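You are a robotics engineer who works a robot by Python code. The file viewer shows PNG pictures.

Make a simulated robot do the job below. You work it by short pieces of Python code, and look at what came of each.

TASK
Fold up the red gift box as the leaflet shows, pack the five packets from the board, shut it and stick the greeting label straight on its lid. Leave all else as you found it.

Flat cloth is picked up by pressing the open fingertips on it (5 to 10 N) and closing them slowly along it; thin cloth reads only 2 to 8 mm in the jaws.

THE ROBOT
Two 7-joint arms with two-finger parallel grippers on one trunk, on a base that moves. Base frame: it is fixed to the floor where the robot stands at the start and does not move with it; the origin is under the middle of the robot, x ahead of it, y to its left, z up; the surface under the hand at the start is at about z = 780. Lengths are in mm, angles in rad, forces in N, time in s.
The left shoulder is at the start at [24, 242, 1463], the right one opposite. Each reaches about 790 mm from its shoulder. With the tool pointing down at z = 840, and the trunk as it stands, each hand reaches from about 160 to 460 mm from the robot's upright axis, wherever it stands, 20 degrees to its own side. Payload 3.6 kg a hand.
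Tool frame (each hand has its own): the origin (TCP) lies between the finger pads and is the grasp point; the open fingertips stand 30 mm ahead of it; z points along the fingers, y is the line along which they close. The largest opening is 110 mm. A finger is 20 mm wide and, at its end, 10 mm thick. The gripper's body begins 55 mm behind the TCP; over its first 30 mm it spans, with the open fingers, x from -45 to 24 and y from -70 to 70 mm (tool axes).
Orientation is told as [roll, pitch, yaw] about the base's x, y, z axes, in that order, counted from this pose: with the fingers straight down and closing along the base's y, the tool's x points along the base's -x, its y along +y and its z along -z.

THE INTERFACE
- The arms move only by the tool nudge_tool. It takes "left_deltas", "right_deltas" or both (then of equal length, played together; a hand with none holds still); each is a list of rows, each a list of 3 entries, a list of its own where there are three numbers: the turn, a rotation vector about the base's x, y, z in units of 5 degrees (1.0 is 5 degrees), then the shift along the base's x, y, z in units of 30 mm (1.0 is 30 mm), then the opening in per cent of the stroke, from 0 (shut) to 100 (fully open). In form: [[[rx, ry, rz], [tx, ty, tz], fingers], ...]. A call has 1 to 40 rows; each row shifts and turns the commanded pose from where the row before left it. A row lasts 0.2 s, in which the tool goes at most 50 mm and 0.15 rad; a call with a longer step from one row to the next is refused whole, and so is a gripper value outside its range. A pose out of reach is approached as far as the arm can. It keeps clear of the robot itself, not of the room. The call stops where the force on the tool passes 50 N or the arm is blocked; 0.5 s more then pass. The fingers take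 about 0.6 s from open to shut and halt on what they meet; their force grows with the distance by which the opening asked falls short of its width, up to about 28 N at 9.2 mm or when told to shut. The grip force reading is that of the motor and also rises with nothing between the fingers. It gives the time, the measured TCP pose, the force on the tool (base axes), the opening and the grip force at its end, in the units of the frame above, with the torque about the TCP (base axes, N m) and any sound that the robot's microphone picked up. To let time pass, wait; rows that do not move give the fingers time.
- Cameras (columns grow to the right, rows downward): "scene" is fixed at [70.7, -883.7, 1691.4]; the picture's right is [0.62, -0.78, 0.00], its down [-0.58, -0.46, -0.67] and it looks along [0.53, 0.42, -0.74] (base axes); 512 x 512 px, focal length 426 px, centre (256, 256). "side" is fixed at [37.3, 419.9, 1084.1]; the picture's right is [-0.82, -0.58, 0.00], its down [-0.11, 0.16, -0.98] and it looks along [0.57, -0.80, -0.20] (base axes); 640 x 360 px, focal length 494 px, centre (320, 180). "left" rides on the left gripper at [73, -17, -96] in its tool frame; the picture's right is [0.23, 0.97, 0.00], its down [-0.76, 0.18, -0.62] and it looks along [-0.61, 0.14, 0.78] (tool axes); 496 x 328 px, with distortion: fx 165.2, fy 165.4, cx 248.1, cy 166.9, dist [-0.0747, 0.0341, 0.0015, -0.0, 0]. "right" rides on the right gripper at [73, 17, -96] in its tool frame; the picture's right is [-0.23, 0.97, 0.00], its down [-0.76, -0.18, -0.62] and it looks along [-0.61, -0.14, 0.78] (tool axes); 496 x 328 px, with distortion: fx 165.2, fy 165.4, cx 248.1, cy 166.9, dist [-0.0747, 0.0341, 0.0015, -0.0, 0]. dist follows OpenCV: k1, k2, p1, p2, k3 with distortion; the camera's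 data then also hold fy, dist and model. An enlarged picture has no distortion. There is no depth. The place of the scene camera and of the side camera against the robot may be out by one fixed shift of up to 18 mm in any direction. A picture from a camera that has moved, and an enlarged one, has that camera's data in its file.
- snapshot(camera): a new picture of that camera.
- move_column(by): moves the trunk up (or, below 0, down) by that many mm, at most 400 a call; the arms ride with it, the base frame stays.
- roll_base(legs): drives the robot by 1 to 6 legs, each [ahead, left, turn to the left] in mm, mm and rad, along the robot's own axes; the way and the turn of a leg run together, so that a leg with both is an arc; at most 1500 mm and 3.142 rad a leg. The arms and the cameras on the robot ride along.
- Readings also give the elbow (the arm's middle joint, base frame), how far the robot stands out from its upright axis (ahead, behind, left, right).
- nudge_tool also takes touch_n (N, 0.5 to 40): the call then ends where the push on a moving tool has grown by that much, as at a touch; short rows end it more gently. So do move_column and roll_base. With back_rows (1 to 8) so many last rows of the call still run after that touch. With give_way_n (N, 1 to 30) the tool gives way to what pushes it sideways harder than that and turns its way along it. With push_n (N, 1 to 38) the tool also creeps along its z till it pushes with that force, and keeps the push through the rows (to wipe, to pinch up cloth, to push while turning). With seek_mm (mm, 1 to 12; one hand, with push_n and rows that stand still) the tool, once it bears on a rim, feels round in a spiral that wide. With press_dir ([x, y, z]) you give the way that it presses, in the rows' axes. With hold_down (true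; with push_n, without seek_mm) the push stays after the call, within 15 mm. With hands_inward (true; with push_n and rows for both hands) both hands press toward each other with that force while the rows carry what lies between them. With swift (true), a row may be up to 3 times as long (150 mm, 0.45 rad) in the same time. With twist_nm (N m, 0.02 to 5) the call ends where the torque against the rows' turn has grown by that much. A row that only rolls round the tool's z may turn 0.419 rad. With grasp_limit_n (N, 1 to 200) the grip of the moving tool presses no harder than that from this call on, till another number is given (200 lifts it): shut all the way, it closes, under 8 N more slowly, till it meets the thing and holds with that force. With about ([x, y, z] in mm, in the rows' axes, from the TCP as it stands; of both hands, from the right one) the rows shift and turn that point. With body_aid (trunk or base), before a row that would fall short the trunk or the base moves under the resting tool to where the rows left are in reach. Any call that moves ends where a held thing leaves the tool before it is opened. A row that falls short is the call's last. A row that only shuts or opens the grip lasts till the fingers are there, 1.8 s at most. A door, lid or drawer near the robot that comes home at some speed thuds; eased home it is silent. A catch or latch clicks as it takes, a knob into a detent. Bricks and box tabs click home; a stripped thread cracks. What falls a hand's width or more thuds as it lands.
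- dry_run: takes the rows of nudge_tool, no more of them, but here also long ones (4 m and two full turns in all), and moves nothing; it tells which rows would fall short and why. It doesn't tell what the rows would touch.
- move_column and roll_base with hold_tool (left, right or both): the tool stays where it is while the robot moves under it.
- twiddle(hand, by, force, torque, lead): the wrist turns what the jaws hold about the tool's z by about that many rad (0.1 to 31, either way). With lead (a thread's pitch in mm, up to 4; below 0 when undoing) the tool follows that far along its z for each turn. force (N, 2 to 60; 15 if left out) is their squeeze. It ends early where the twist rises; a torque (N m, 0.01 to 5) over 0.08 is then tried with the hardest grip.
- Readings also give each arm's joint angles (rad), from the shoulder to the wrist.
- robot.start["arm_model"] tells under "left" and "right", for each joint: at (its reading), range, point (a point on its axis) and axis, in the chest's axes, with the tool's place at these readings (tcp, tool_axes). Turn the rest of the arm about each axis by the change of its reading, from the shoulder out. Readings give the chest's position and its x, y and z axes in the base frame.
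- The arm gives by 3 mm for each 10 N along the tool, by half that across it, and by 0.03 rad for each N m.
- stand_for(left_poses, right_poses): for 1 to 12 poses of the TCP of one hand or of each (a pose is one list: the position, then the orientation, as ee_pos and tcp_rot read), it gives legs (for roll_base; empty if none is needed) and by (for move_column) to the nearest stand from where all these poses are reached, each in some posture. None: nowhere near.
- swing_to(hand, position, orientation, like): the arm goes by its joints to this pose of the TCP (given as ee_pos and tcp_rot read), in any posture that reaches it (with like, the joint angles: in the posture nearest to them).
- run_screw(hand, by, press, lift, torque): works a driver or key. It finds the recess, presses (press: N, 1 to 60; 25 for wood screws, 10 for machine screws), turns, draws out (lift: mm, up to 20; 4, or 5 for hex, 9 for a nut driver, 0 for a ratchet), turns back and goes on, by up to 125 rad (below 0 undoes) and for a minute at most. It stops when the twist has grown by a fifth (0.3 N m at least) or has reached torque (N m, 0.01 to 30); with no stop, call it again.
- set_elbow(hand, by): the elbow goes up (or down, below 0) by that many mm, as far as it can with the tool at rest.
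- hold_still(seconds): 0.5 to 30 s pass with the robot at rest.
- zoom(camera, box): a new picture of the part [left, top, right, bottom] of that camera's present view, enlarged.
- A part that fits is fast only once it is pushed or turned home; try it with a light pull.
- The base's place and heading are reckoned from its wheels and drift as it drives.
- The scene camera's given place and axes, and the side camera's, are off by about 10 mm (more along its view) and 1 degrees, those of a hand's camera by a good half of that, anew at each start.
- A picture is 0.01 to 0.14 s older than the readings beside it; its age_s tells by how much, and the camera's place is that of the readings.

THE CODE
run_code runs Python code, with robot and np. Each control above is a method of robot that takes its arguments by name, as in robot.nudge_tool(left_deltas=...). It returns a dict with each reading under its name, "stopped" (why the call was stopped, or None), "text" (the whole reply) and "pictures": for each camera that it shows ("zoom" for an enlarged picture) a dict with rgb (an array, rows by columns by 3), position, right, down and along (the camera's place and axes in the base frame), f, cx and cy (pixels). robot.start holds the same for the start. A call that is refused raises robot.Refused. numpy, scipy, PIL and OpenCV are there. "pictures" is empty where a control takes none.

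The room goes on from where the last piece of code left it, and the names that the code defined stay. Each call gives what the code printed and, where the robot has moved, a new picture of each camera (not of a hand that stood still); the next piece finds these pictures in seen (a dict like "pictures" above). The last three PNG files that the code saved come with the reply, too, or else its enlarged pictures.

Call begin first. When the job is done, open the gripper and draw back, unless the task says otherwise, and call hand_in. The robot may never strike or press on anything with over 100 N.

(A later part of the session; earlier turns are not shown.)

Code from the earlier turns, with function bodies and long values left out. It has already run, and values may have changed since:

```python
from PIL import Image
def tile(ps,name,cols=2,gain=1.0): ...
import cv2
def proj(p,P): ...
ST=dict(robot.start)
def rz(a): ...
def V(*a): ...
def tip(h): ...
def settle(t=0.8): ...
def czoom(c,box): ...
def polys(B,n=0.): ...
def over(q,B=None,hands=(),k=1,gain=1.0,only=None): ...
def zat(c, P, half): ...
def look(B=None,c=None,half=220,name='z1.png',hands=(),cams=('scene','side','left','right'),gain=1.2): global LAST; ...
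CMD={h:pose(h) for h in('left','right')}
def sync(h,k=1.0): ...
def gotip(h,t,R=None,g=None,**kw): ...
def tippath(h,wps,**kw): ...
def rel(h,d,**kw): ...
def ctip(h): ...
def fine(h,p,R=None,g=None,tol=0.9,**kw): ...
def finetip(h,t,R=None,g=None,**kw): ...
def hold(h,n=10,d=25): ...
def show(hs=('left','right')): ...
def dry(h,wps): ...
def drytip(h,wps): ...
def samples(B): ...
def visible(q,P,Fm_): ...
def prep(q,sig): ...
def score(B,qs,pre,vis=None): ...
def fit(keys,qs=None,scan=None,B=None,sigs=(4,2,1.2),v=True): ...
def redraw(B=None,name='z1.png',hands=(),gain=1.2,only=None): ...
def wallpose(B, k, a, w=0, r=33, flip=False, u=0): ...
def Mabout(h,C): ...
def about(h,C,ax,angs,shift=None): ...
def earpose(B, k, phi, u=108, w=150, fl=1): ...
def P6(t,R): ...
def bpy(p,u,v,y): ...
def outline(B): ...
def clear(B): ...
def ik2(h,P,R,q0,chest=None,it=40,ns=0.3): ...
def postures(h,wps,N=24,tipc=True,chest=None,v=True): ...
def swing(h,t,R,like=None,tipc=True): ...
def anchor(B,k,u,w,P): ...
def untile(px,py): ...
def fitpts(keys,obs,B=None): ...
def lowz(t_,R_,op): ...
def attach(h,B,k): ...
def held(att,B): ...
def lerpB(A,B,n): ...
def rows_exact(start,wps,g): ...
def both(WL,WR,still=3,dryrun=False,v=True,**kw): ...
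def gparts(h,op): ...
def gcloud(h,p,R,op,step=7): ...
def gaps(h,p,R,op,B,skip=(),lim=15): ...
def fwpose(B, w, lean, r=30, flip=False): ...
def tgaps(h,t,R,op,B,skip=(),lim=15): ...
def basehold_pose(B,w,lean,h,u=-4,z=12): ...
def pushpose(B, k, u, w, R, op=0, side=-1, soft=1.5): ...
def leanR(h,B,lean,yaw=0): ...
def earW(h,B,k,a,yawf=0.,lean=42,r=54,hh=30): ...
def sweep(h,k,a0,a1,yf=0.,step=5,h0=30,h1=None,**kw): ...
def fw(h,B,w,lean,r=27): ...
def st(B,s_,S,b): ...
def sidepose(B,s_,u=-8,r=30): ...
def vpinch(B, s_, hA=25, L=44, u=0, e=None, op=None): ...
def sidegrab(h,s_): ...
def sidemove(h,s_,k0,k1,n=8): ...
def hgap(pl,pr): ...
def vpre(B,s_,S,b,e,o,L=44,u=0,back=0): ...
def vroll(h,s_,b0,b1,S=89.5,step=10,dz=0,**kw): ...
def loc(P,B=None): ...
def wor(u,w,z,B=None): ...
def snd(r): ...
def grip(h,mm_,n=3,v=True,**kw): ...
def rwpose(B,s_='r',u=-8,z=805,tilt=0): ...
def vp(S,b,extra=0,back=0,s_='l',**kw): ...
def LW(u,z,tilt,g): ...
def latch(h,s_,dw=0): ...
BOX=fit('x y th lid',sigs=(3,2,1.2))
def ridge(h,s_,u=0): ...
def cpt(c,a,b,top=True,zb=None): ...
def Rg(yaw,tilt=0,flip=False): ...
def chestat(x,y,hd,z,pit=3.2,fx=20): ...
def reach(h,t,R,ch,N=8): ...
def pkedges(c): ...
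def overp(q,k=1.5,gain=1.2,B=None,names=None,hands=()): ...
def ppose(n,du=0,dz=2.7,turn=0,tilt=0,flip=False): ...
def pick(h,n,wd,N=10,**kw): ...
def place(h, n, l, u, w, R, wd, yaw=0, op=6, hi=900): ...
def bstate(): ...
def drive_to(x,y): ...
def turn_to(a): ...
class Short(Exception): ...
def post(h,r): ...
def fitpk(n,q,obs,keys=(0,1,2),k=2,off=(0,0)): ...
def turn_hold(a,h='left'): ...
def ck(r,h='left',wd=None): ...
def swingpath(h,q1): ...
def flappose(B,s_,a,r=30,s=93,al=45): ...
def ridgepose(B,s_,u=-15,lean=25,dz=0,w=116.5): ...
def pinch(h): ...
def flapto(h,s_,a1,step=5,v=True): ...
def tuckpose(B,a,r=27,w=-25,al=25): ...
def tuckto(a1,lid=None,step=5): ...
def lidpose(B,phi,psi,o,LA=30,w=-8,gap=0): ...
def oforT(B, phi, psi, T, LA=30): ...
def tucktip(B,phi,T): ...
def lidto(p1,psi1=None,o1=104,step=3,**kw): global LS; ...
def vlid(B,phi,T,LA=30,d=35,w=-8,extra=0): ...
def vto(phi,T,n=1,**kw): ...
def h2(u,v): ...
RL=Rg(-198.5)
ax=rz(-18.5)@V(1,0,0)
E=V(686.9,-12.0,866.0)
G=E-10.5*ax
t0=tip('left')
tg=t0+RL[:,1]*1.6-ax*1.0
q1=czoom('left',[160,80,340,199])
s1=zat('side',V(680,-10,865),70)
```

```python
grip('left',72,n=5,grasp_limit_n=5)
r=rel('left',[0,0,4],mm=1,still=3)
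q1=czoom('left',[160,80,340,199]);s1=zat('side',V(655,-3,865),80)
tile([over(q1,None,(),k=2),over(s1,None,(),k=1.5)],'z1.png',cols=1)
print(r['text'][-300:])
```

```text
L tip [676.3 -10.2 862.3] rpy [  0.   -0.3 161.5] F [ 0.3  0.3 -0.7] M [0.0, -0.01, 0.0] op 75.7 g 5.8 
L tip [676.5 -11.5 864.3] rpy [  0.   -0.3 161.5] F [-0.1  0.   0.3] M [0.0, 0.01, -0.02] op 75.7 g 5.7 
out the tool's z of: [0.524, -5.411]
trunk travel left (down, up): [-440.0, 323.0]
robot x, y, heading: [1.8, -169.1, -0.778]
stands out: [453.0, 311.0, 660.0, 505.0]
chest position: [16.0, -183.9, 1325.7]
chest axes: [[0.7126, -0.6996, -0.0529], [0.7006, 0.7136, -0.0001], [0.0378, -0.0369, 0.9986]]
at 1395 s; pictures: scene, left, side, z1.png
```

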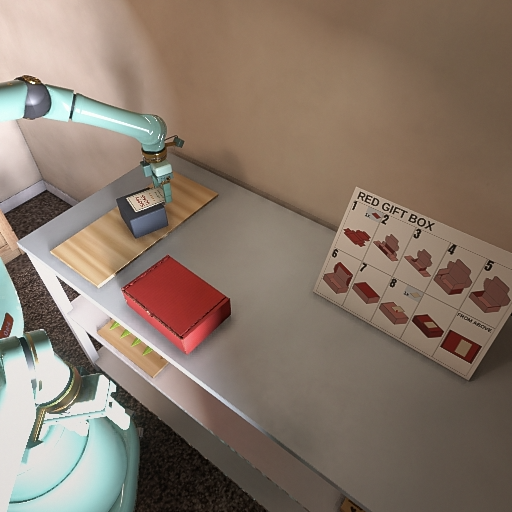

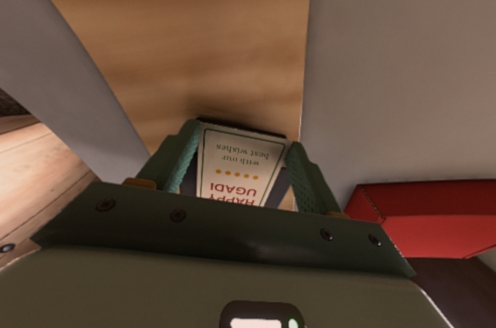

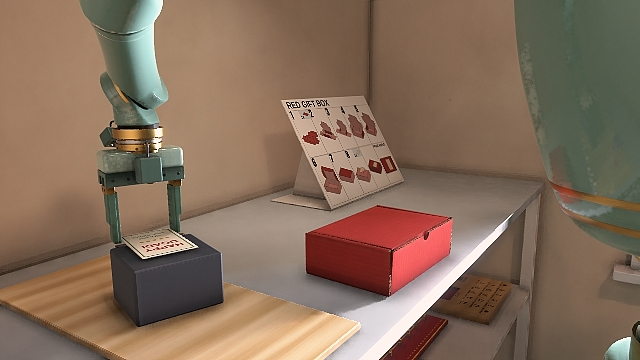

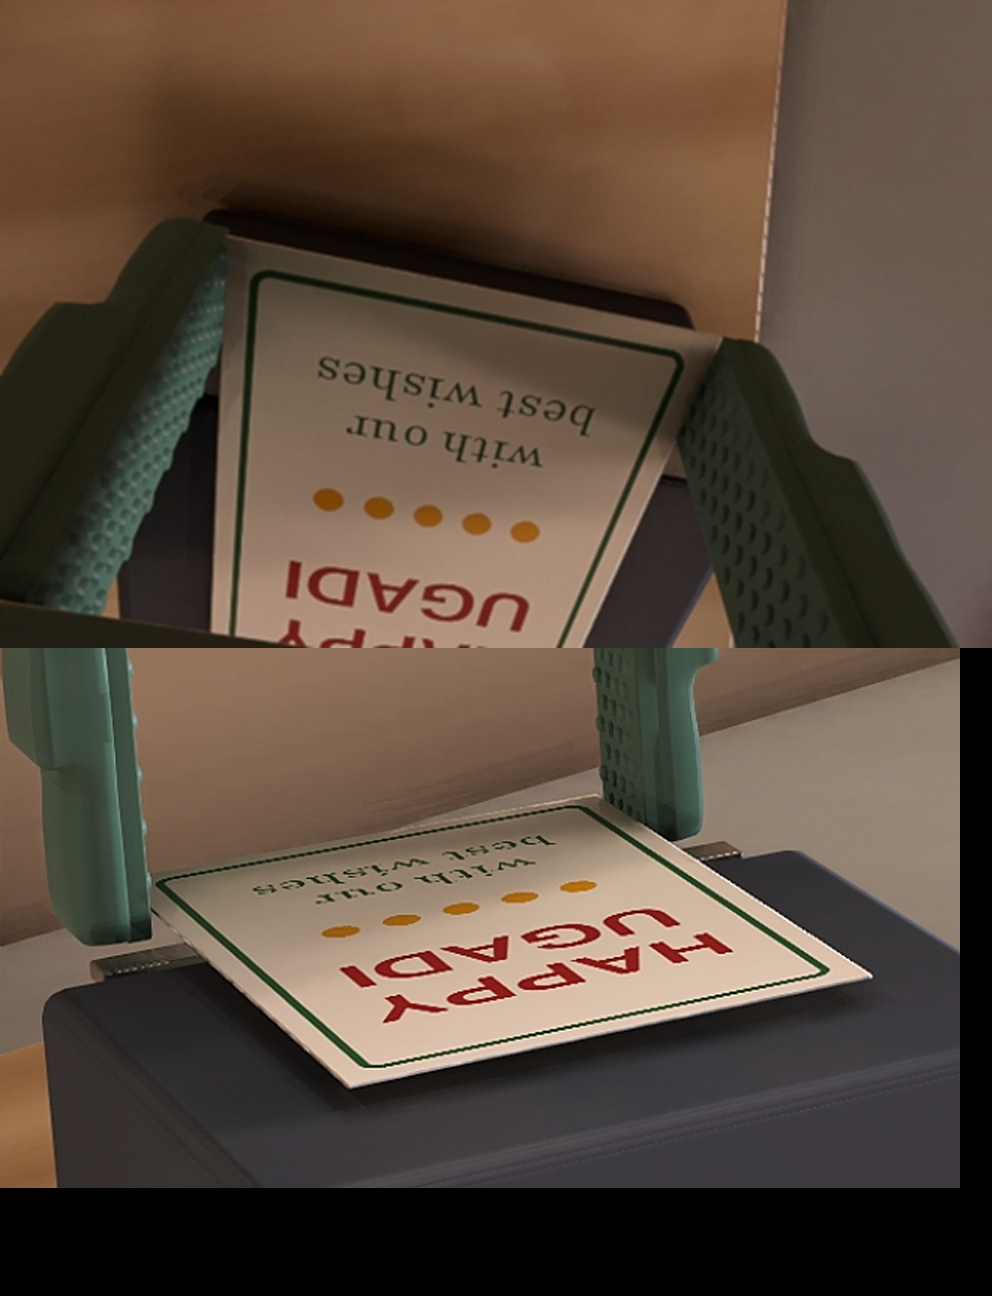

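```python
ck(rel('left',[0,0,50],mm=8,still=2),wd=75.7)
q2=czoom('left',[160,80,340,199]);s2=zat('side',V(655,-3,915),100);c2=zat('scene',V(645,0,915),100)
tile([over(q2,None,(),k=1.2),over(s2,None,(),k=1.1),c2],'z1.png',cols=2)
Gp=wor(-47.5,-20.2,900)
wps=[(V(640,-60,925),Rg(-150)),(V(560,-150,925),Rg(-100)),(V(470,-240,925),Rg(-50)),(Gp,Rg(-1.8)),(Gp-V(0,0,48),Rg(-1.8))]
print(drytip('left',wps))
```

```text
L tip [676.5  -9.4 916.5] rpy [  0.   -0.3 161.5] F [-0.6 -1.1 -0.5] M [0.02, 0.02, 0.02] op 75.5 g 5.3 
every row is in reach
at 1396 s; pictures: scene, left, side, z1.png
```

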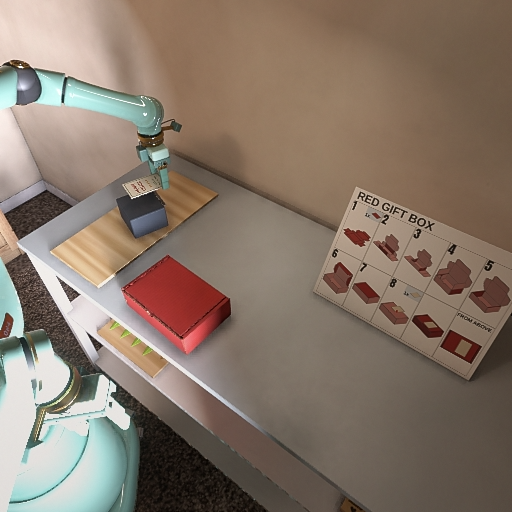

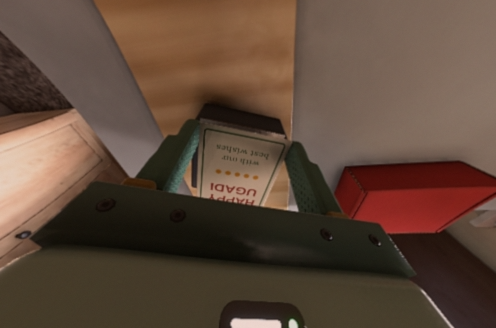

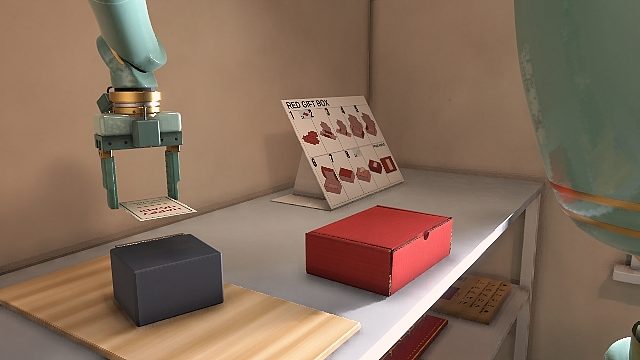

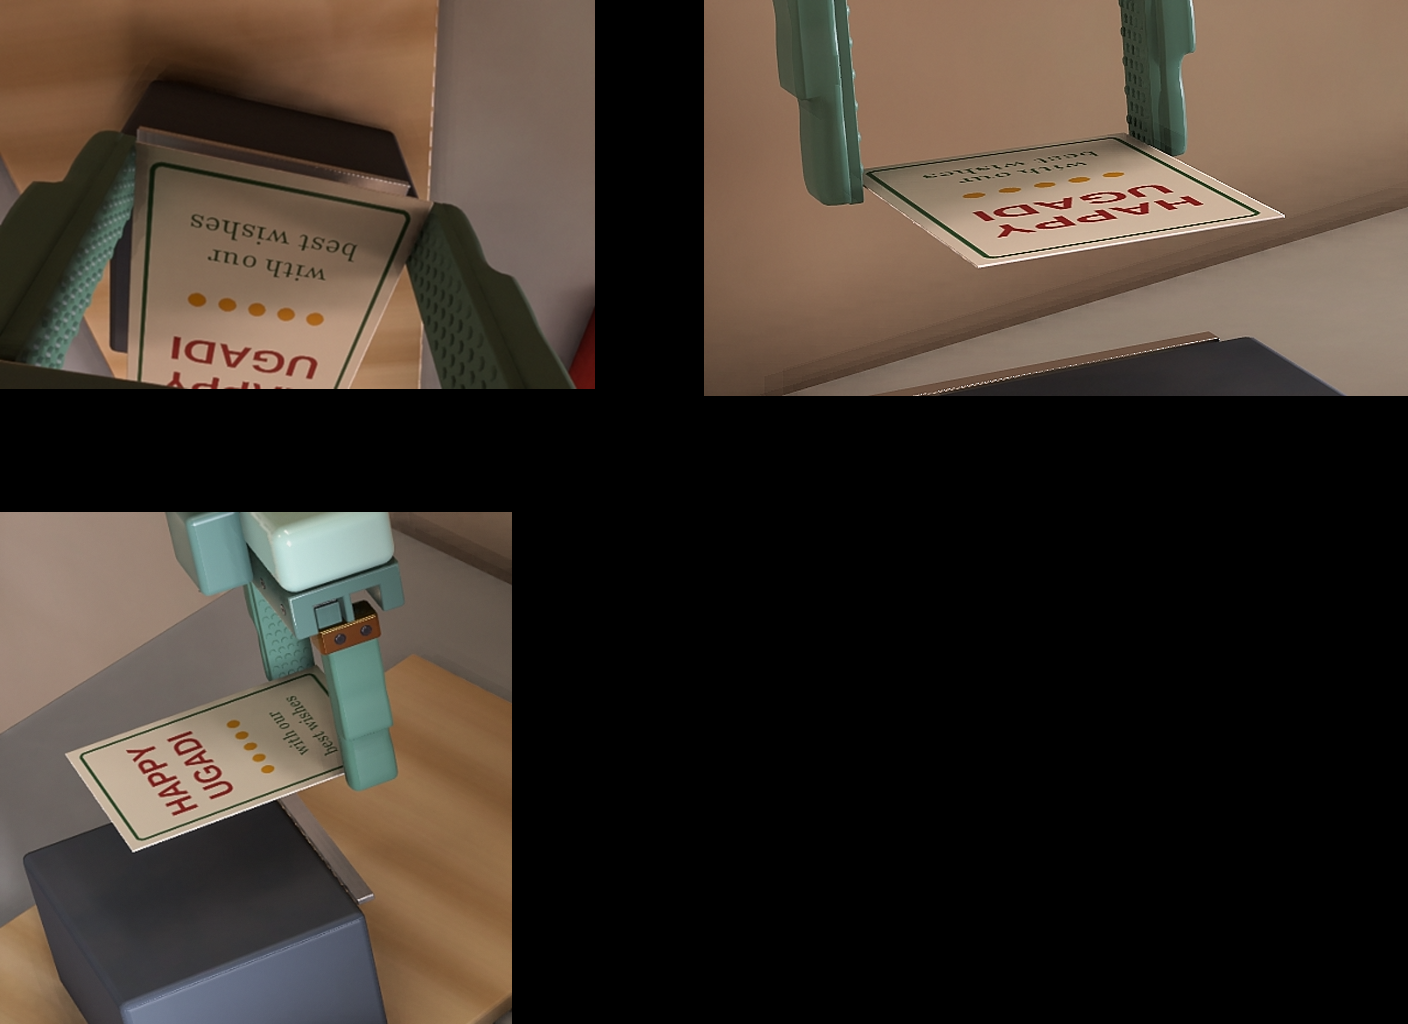

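```python
wps=[(V(640,-60,925),Rg(-150)),(V(560,-150,925),Rg(-100)),(V(470,-240,925),Rg(-50)),(wor(-47.5,-20.2,895),Rg(-1.8))]
ck(tippath('left',wps,mm=15,deg=5,still=3),wd=75.6)
print(ST['left_joint angles'],ST['left_elbow'])
look(BOX,half=150,cams=('scene','side','left'))
```

```text
L tip [ 392.2 -326.9  893.7] rpy [-0.1 -0.2 -2. ] F [ 0.  -0.4  0.2] M [0.01, -0.01, -0.04] op 75.5 g 5.8 
[0.859, 0.646, -1.29, 1.82, 1.518, -1.829, 2.423] [456.0, -43.9, 1147.1]
at 1406 s; pictures: scene, left, side, z1.png
```

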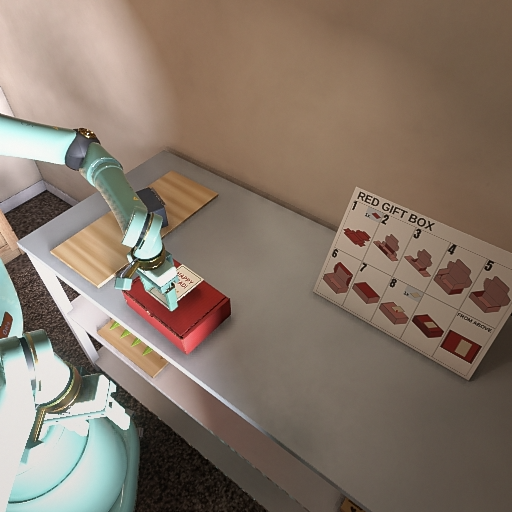

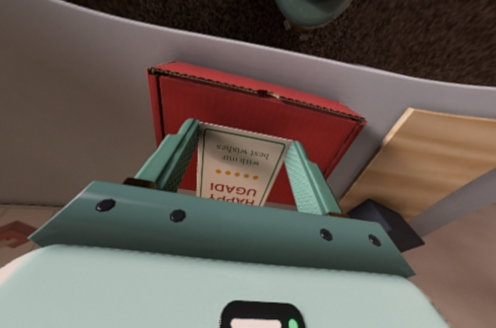

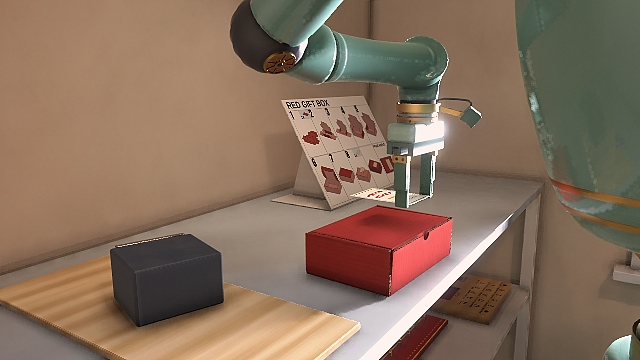

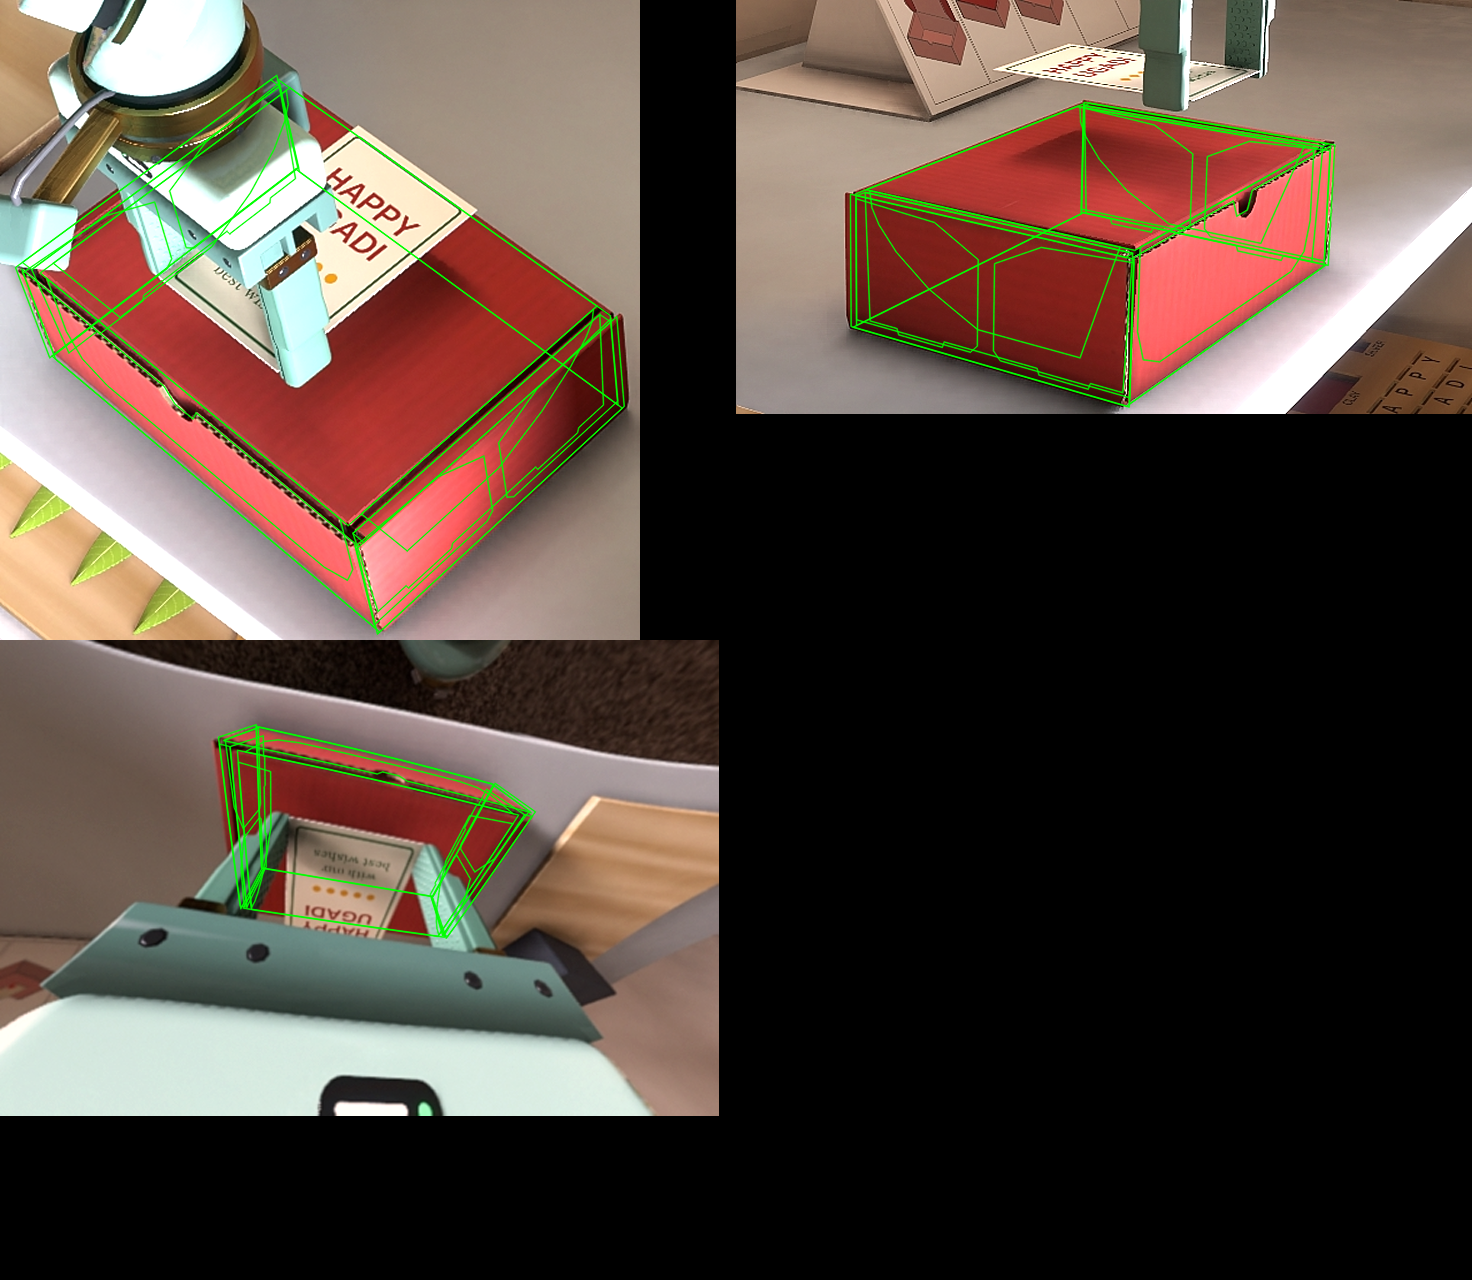

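```python
Bh=fit('x y th',qs=[LAST['left']])
ck(gotip('left',wor(-47.5,-20.2,864,Bh),Rg(Bh['th']),mm=6,still=3),wd=75.6)
def orthob(q,z,B,ur=(-100,100),wr=(-135,135),s=4,gain=1.2):
    us=np.arange(ur[1],ur[0],-1/s);ws=np.arange(wr[1],wr[0],-1/s);U,W=np.meshgrid(us,ws,indexing='ij')
    P=np.stack([U.ravel(),W.ravel(),np.zeros(U.size)],1)@rz(B['th']).T+V(B['x'],B['y'],z)
    uv=np.nan_to_num(proj(q,P).astype(np.float32),nan=-10)
    im=cv2.remap(q['rgb'],uv[:,0].reshape(U.shape),uv[:,1].reshape(U.shape),cv2.INTER_CUBIC)
    im=np.clip(im*float(gain),0,255).astype(np.uint8);ov=im.copy()
    for u in np.arange(-100,101,20): r=int((ur[1]-u)*s);cv2.line(ov,(0,r),(im.shape[1],r),(0,255,255),1);cv2.putText(im,str(u),(2,r-2),0,0.45,(255,255,0),1)
    for w in np.arange(-140,141,20): c=int((wr[1]-w)*s);cv2.line(ov,(c,0),(c,im.shape[0]),(0,255,255),1);cv2.putText(im,str(w),(c+2,12),0,0.45,(255,255,0),1)
    return cv2.addWeighted(im,0.75,ov,0.25,0)
qh=czoom('left',[100,20,420,232])
Image.fromarray(orthob(qh,852,Bh)).save('z1.png')
s2=zat('side',wor(0,-20,860),130);c2=zat('scene',wor(0,-20,860),140)
tile([over(s2,None,(),k=1.4),over(c2,None,(),k=1.4)],'z2.png')
```

```text
{'x': 441.6, 'y': -307.4, 'th': -2.2} 202
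L tip [ 394.  -326.1  864. ] rpy [ 0.1 -0.2 -2.3] F [-0.7  0.   0.1] M [0.0, 0.02, 0.01] op 75.5 g 5.7
at 1407 s; pictures: scene, left, side, z1.png, z2.png
```

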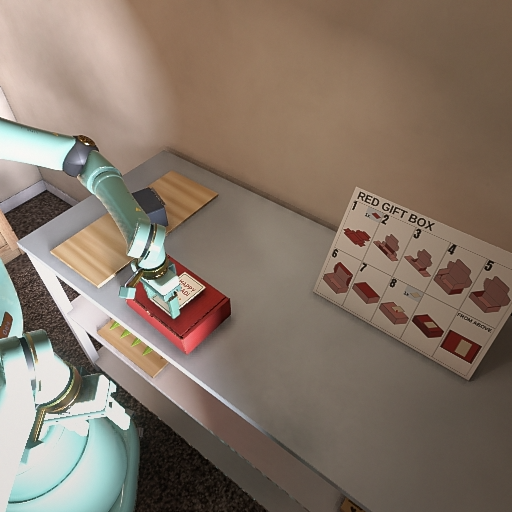

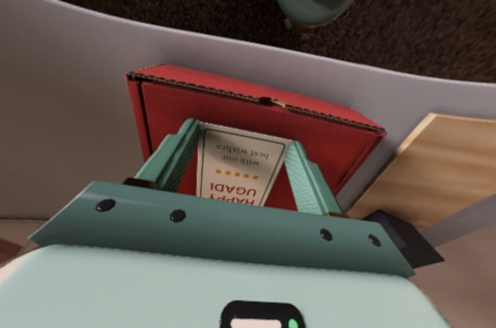

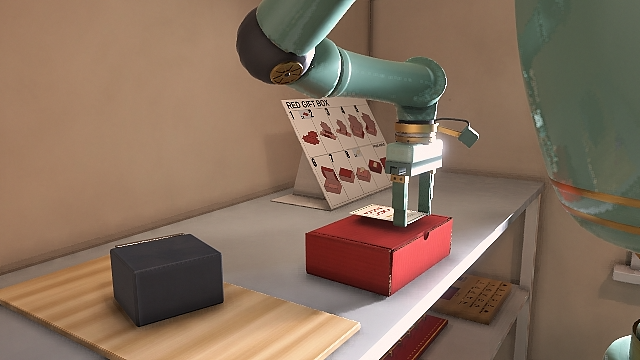

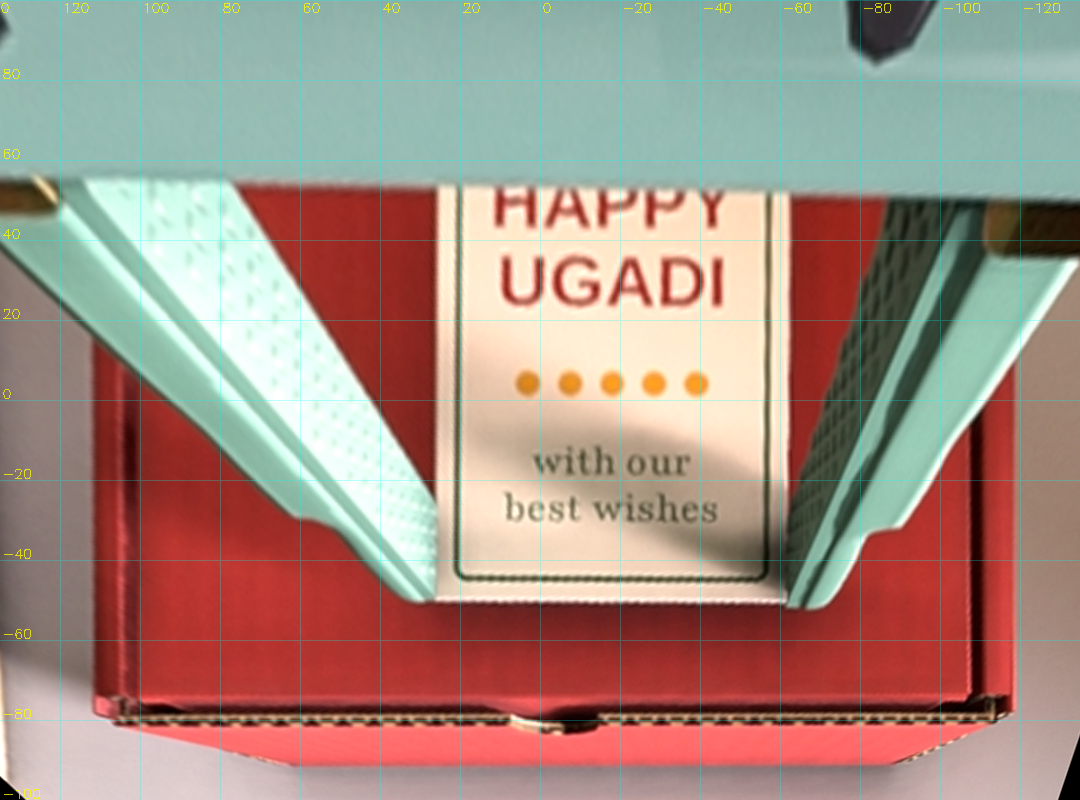

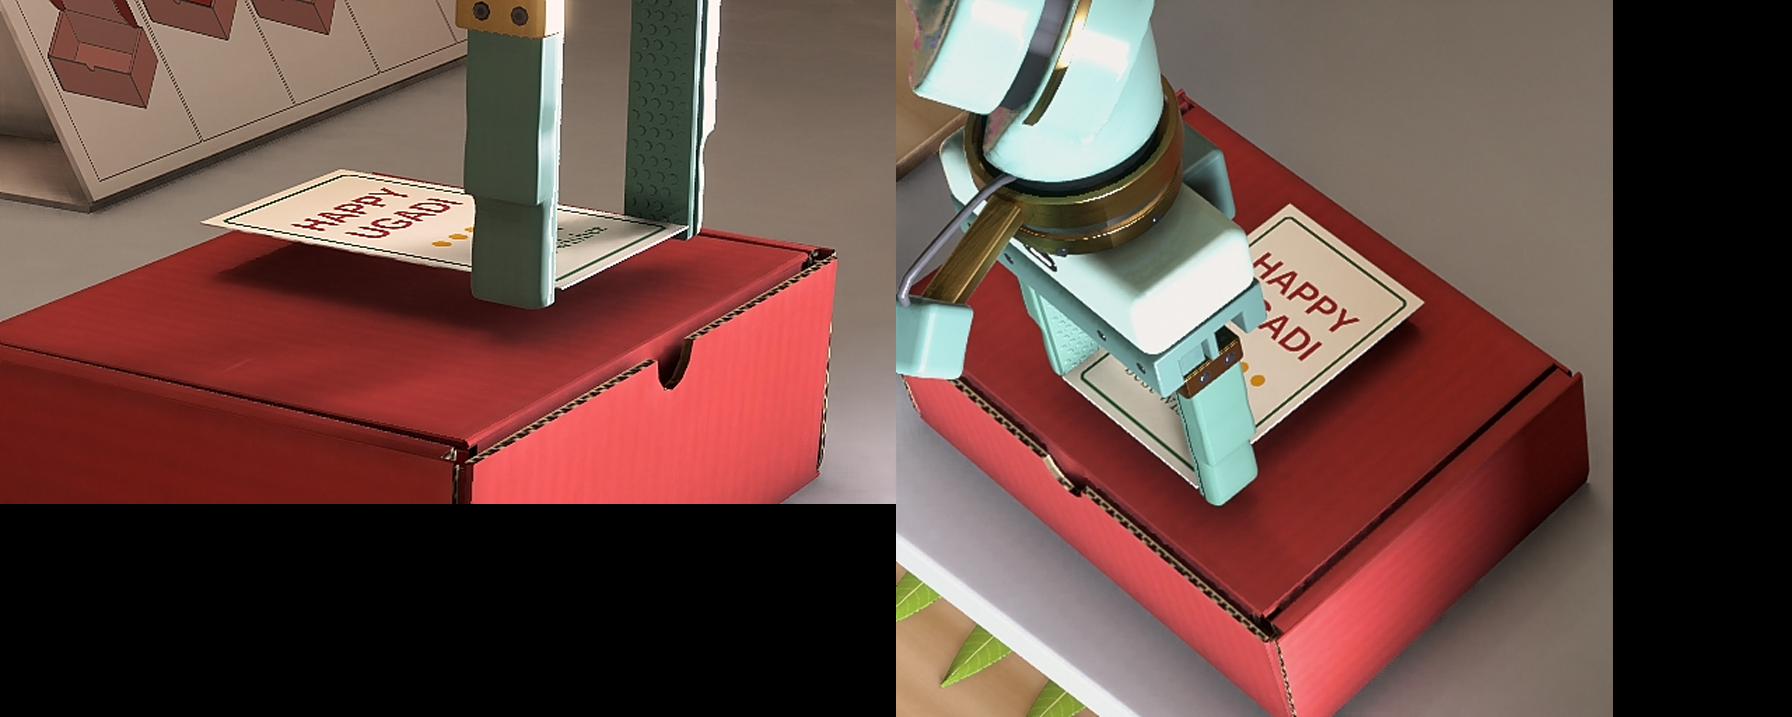

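```python
Hm=cv2.getPerspectiveTransform(np.float32([[1038,313],[1328,465],[1230,622],[949,467]]),np.float32([[1,1],[1,-1],[-1,-1],[-1,1]]))
L=cv2.perspectiveTransform(np.float32([[[1146,398],[1240,449],[1173,563],[1079,511]]]),Hm)[0]
np.set_printoptions(precision=3);print(L,L.mean(0));np.set_printoptions(precision=1)
pl=polys(BOX)
for n in pl:
    if n in('lid','F','B','Sl','Sr','base','bot'): 
        Q=np.array([loc(p) for p in pl[n]]);print(n,Q.min(0),Q.max(0))
print(pl.keys())
Image.fromarray(orthob(qh,868,Bh,ur=(-70,50),wr=(-80,40),s=6)).save('z1.png')
```

```text
[[ 0.726  0.147]
 [ 0.713 -0.504]
 [-0.732 -0.518]
 [-0.727  0.145]] [-0.005 -0.183]
base [ -77.4 -114.   781.7] [ 77.4 114.  781.7]
F [ -77.4 -111.3  781.7] [-77.4 111.3 850.7]
B [  77.4 -111.3  781.7] [ 77.4 111.3 850.7]
lid [ -73.3 -103.   850.7] [ 77.4 103.  850.7]
Sl [-78.7 114.  781.7] [ 78.7 114.  850.9]
Sr [ -78.7 -114.   781.7] [  78.7 -114.   850.9]
dict_keys(['base', 'F', 'B', 'lid', 'T', 'eFl', 'eBl', 'Sl', 'ml', 'Il', 'fl', 'eFr', 'eBr', 'Sr', 'mr', 'Ir', 'fr'])
at 1407 s; pictures: z1.png
```

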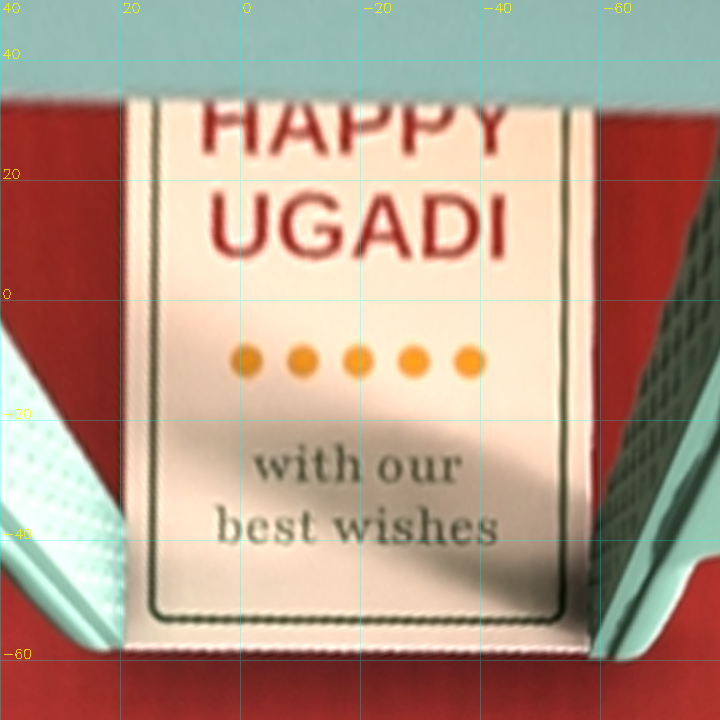

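```python
B2=dict(Bh);c_=wor(-2.3,-3.5,0,Bh);B2.update(x=float(c_[0]),y=float(c_[1]),th=Bh['th']+0.15)
t0=tip('left');d=rz(Bh['th'])@V(-1.8,-4.8,0);tg=t0+d;tg[2]=857
Rn=rz(0.5)@CMD['left'][1]
finetip('left',tg,Rn,mm=3,tol=0.7);show('left');print(tg)
qh=czoom('left',[100,20,420,232]);zt=tip('left')[2]
a=orthob(qh,852,B2,ur=(-95,40));b=orthob(qh,zt+4.2,B2,ur=(-95,40))
tile([a,b],'z1.png',cols=1)
s2=zat('side',wor(-10,-20,858),100)
tile([over(s2,None,(),k=1.8)],'z2.png',cols=1)
```

```text
L tip [ 391.5 -330.9  857.8] rpy [-0.1 -0.2 -1.9] F [-0.7  0.9 -0.4] M [0.01, -0.01, -0.01] op 75.5 g 5.7 
[ 392.  -330.8  857. ]
at 1411 s; pictures: scene, left, side, z1.png, z2.png
```

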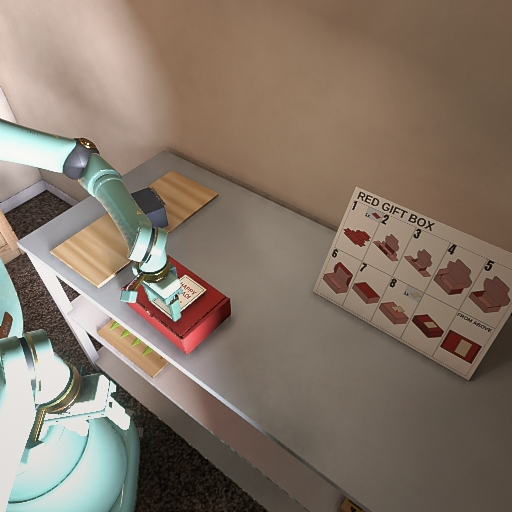

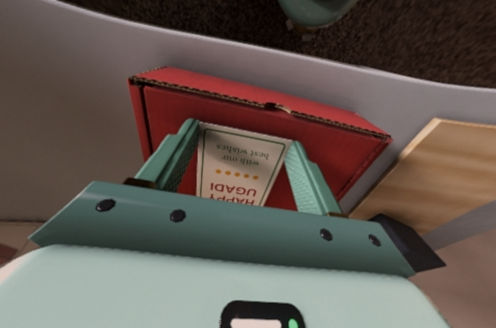

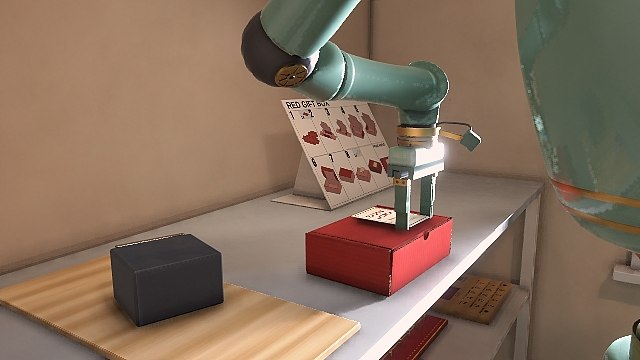

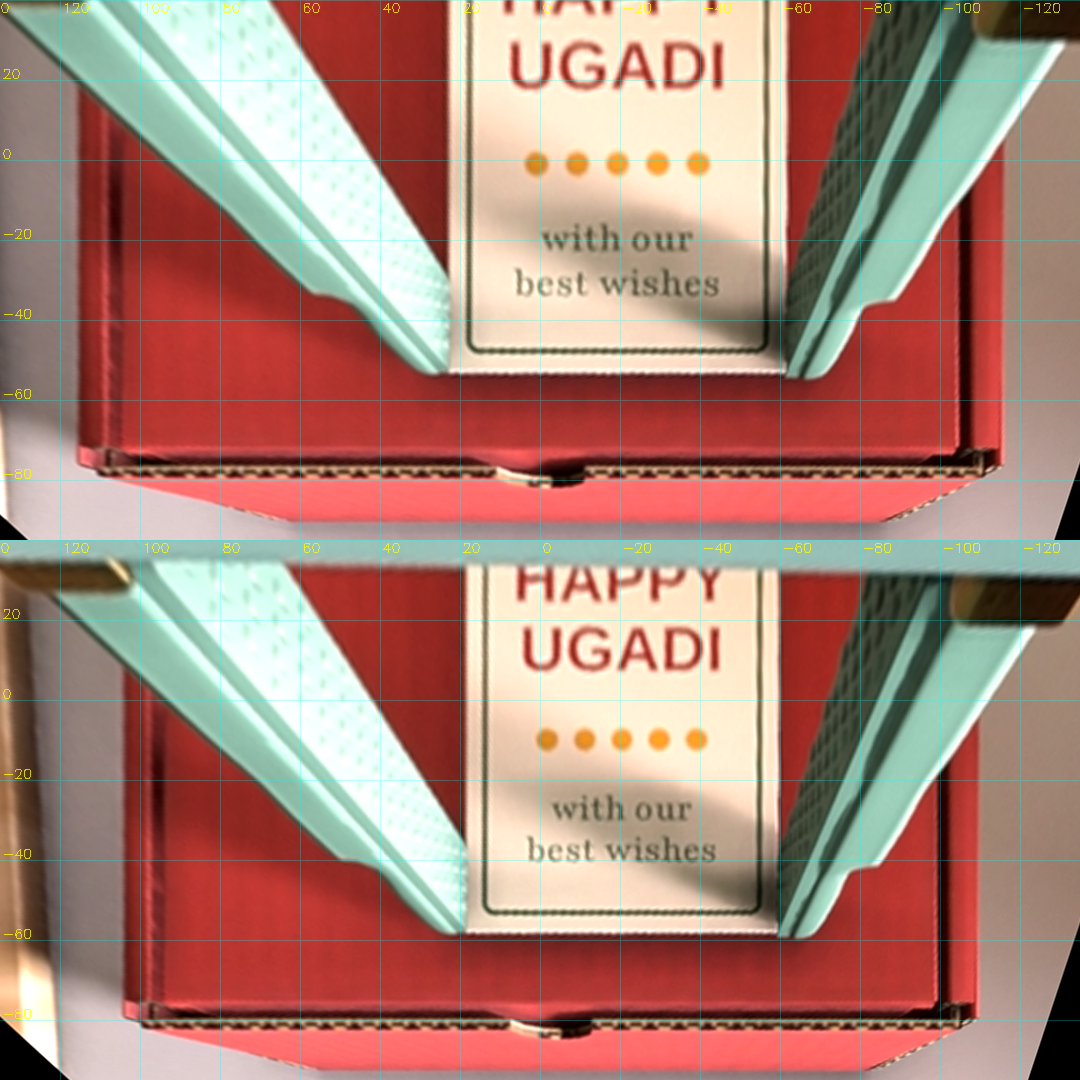

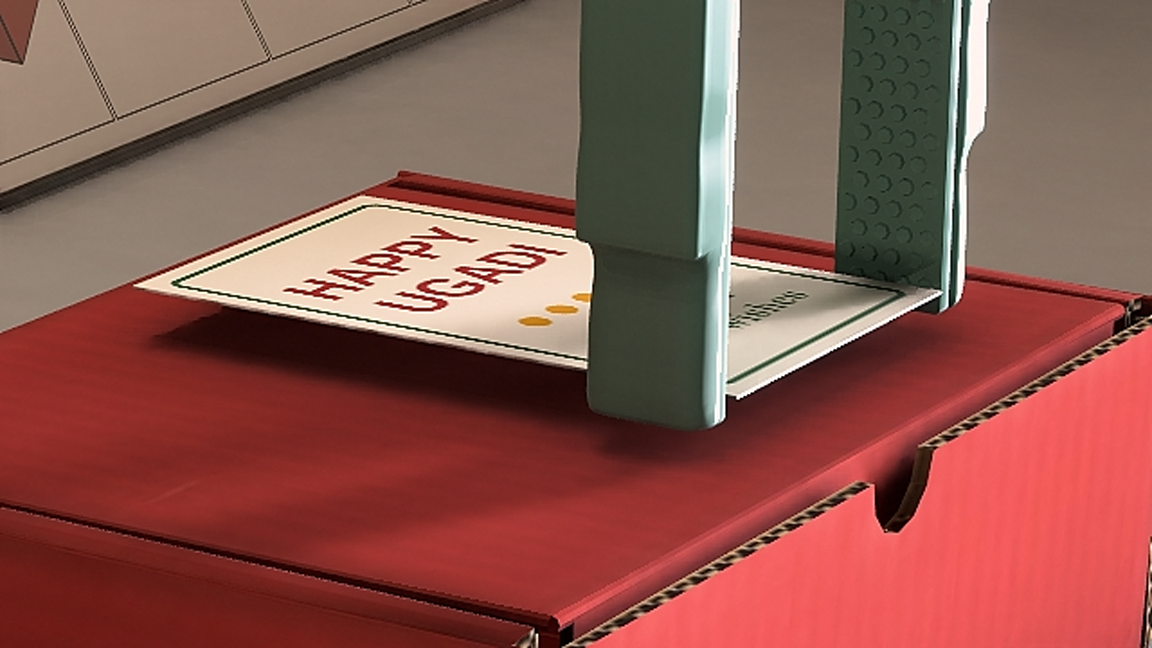

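```python
tg2=tg.copy();tg2[2]=853.0
finetip('left',tg2,Rn,mm=1.5,tol=0.7);r=settle(0.6);show('left')
qh=czoom('left',[100,20,420,232]);zt=tip('left')[2]
a=orthob(qh,852,B2,ur=(-95,40));b=orthob(qh,zt+4.2,B2,ur=(-95,40))
tile([a,b],'z1.png',cols=1)
s2=zat('side',wor(-10,-20,858),100)
tile([over(s2,None,(),k=1.8)],'z2.png',cols=1)
```

```text
L tip [ 390.9 -330.   851.7] rpy [ 0.2 -0.2 -1.7] F [ 0.2 -0.1  0.4] M [-0.01, -0.03, 0.01] op 75.5 g 4.6
at 1416 s; pictures: scene, left, side, z1.png, z2.png
```

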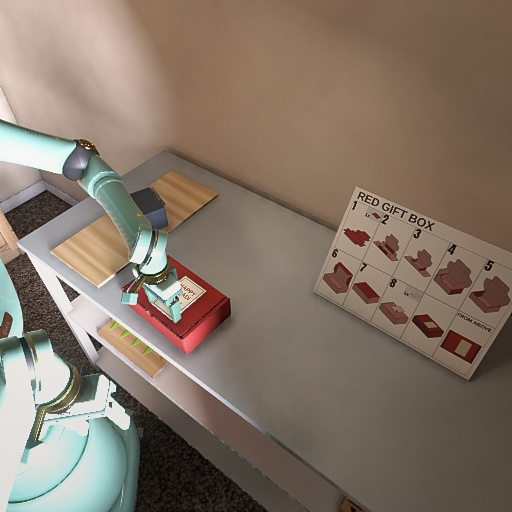

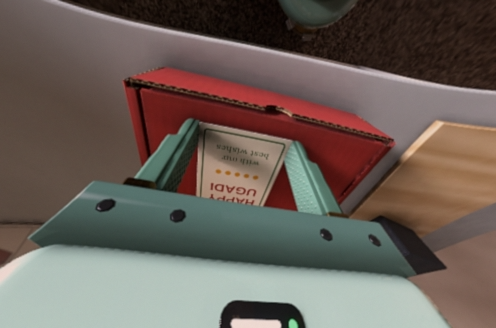

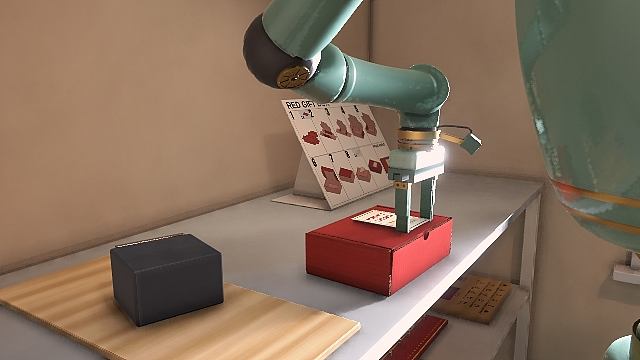

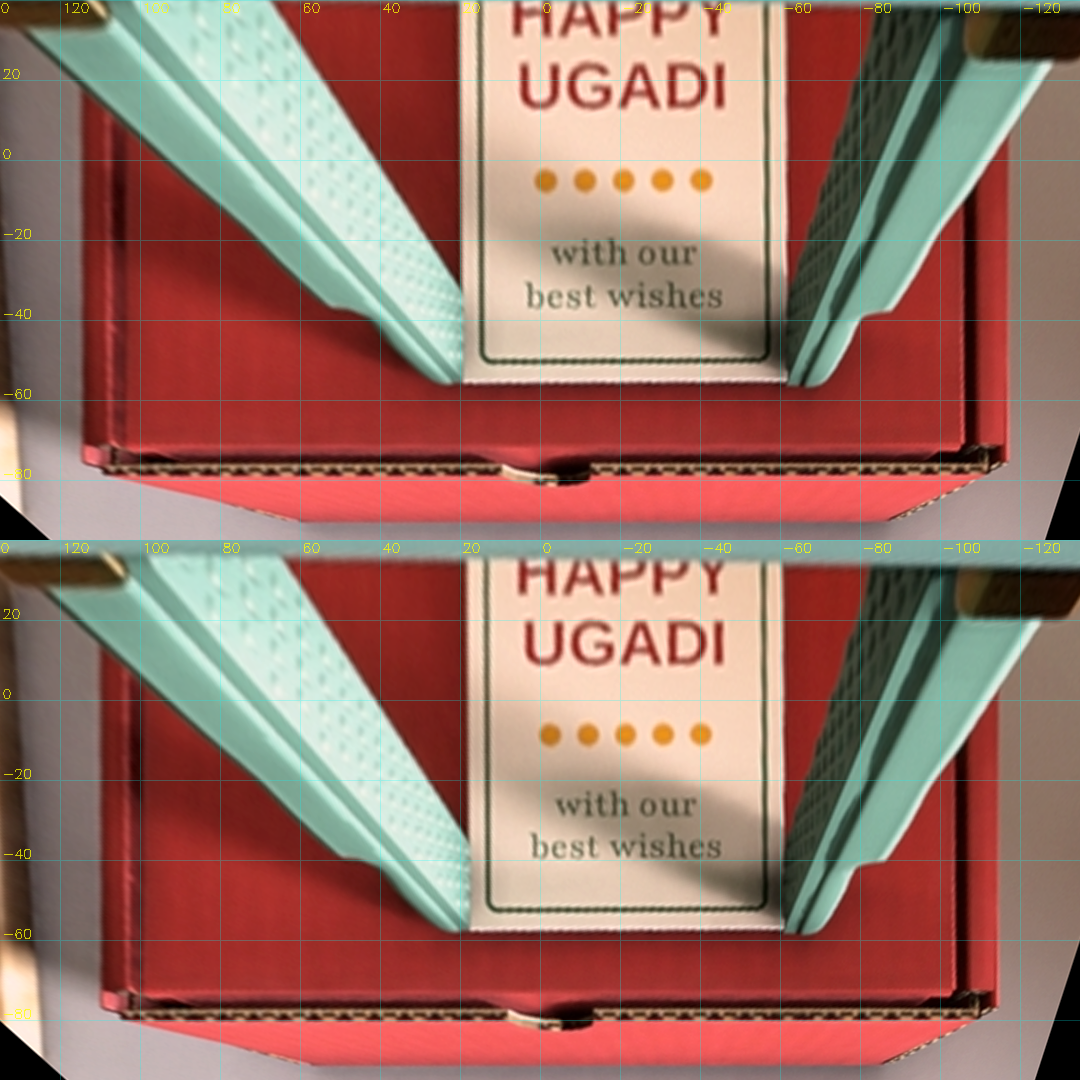

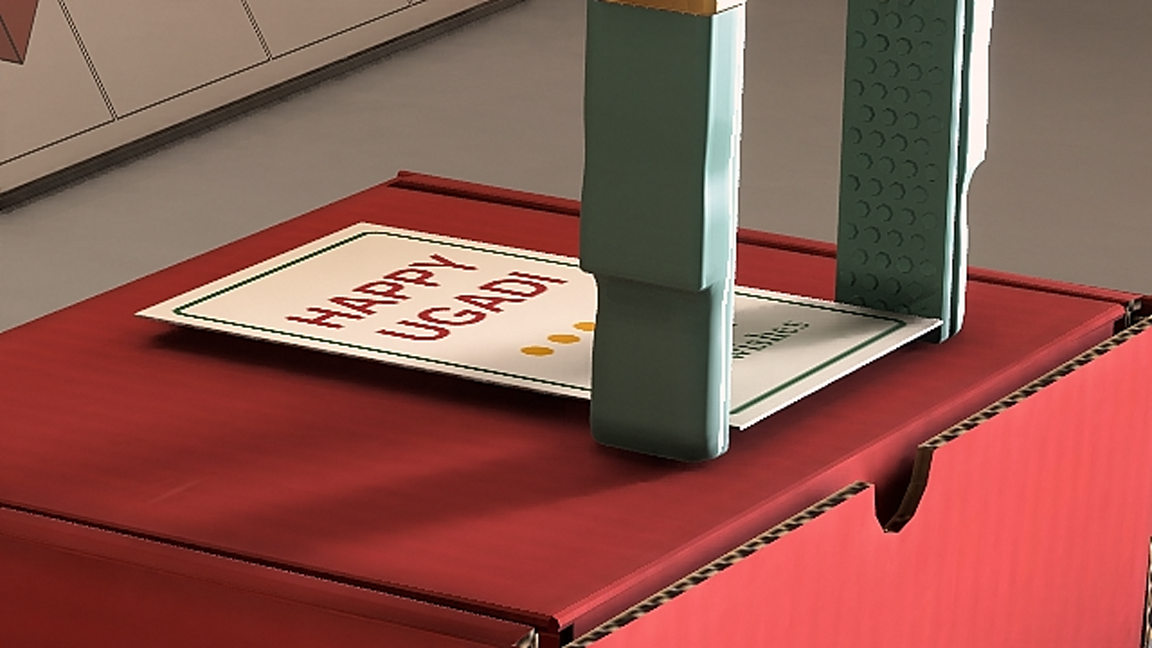

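```python
r=grip('left',86,n=5)
s1=zat('side',wor(-10,-20,858),100)
rel('left',[0,0,50],mm=8,still=3)
qh=czoom('left',[100,20,420,232])
Image.fromarray(orthob(qh,852.5,B2,ur=(-95,95))).save('z1.png')
s2=zat('side',wor(-10,-20,858),100)
tile([over(s1,None,(),k=1.4),over(s2,None,(),k=1.4)],'z2.png',cols=1)
```

```text
L tip [ 392.  -331.2  853.4] rpy [ 0.2 -0.2 -1.7] F [0.3 0.  0.5] M [-0.02, 0.0, -0.01] op 85.6 g 0.0 
L tip [ 391.1 -331.1  901. ] rpy [ 0.2 -0.2 -1.7] F [ 0.2 -0.1 -0.1] M [-0.01, -0.05, 0.02] op 85.6 g 0.1
at 1420 s; pictures: scene, left, side, z1.png, z2.png
```

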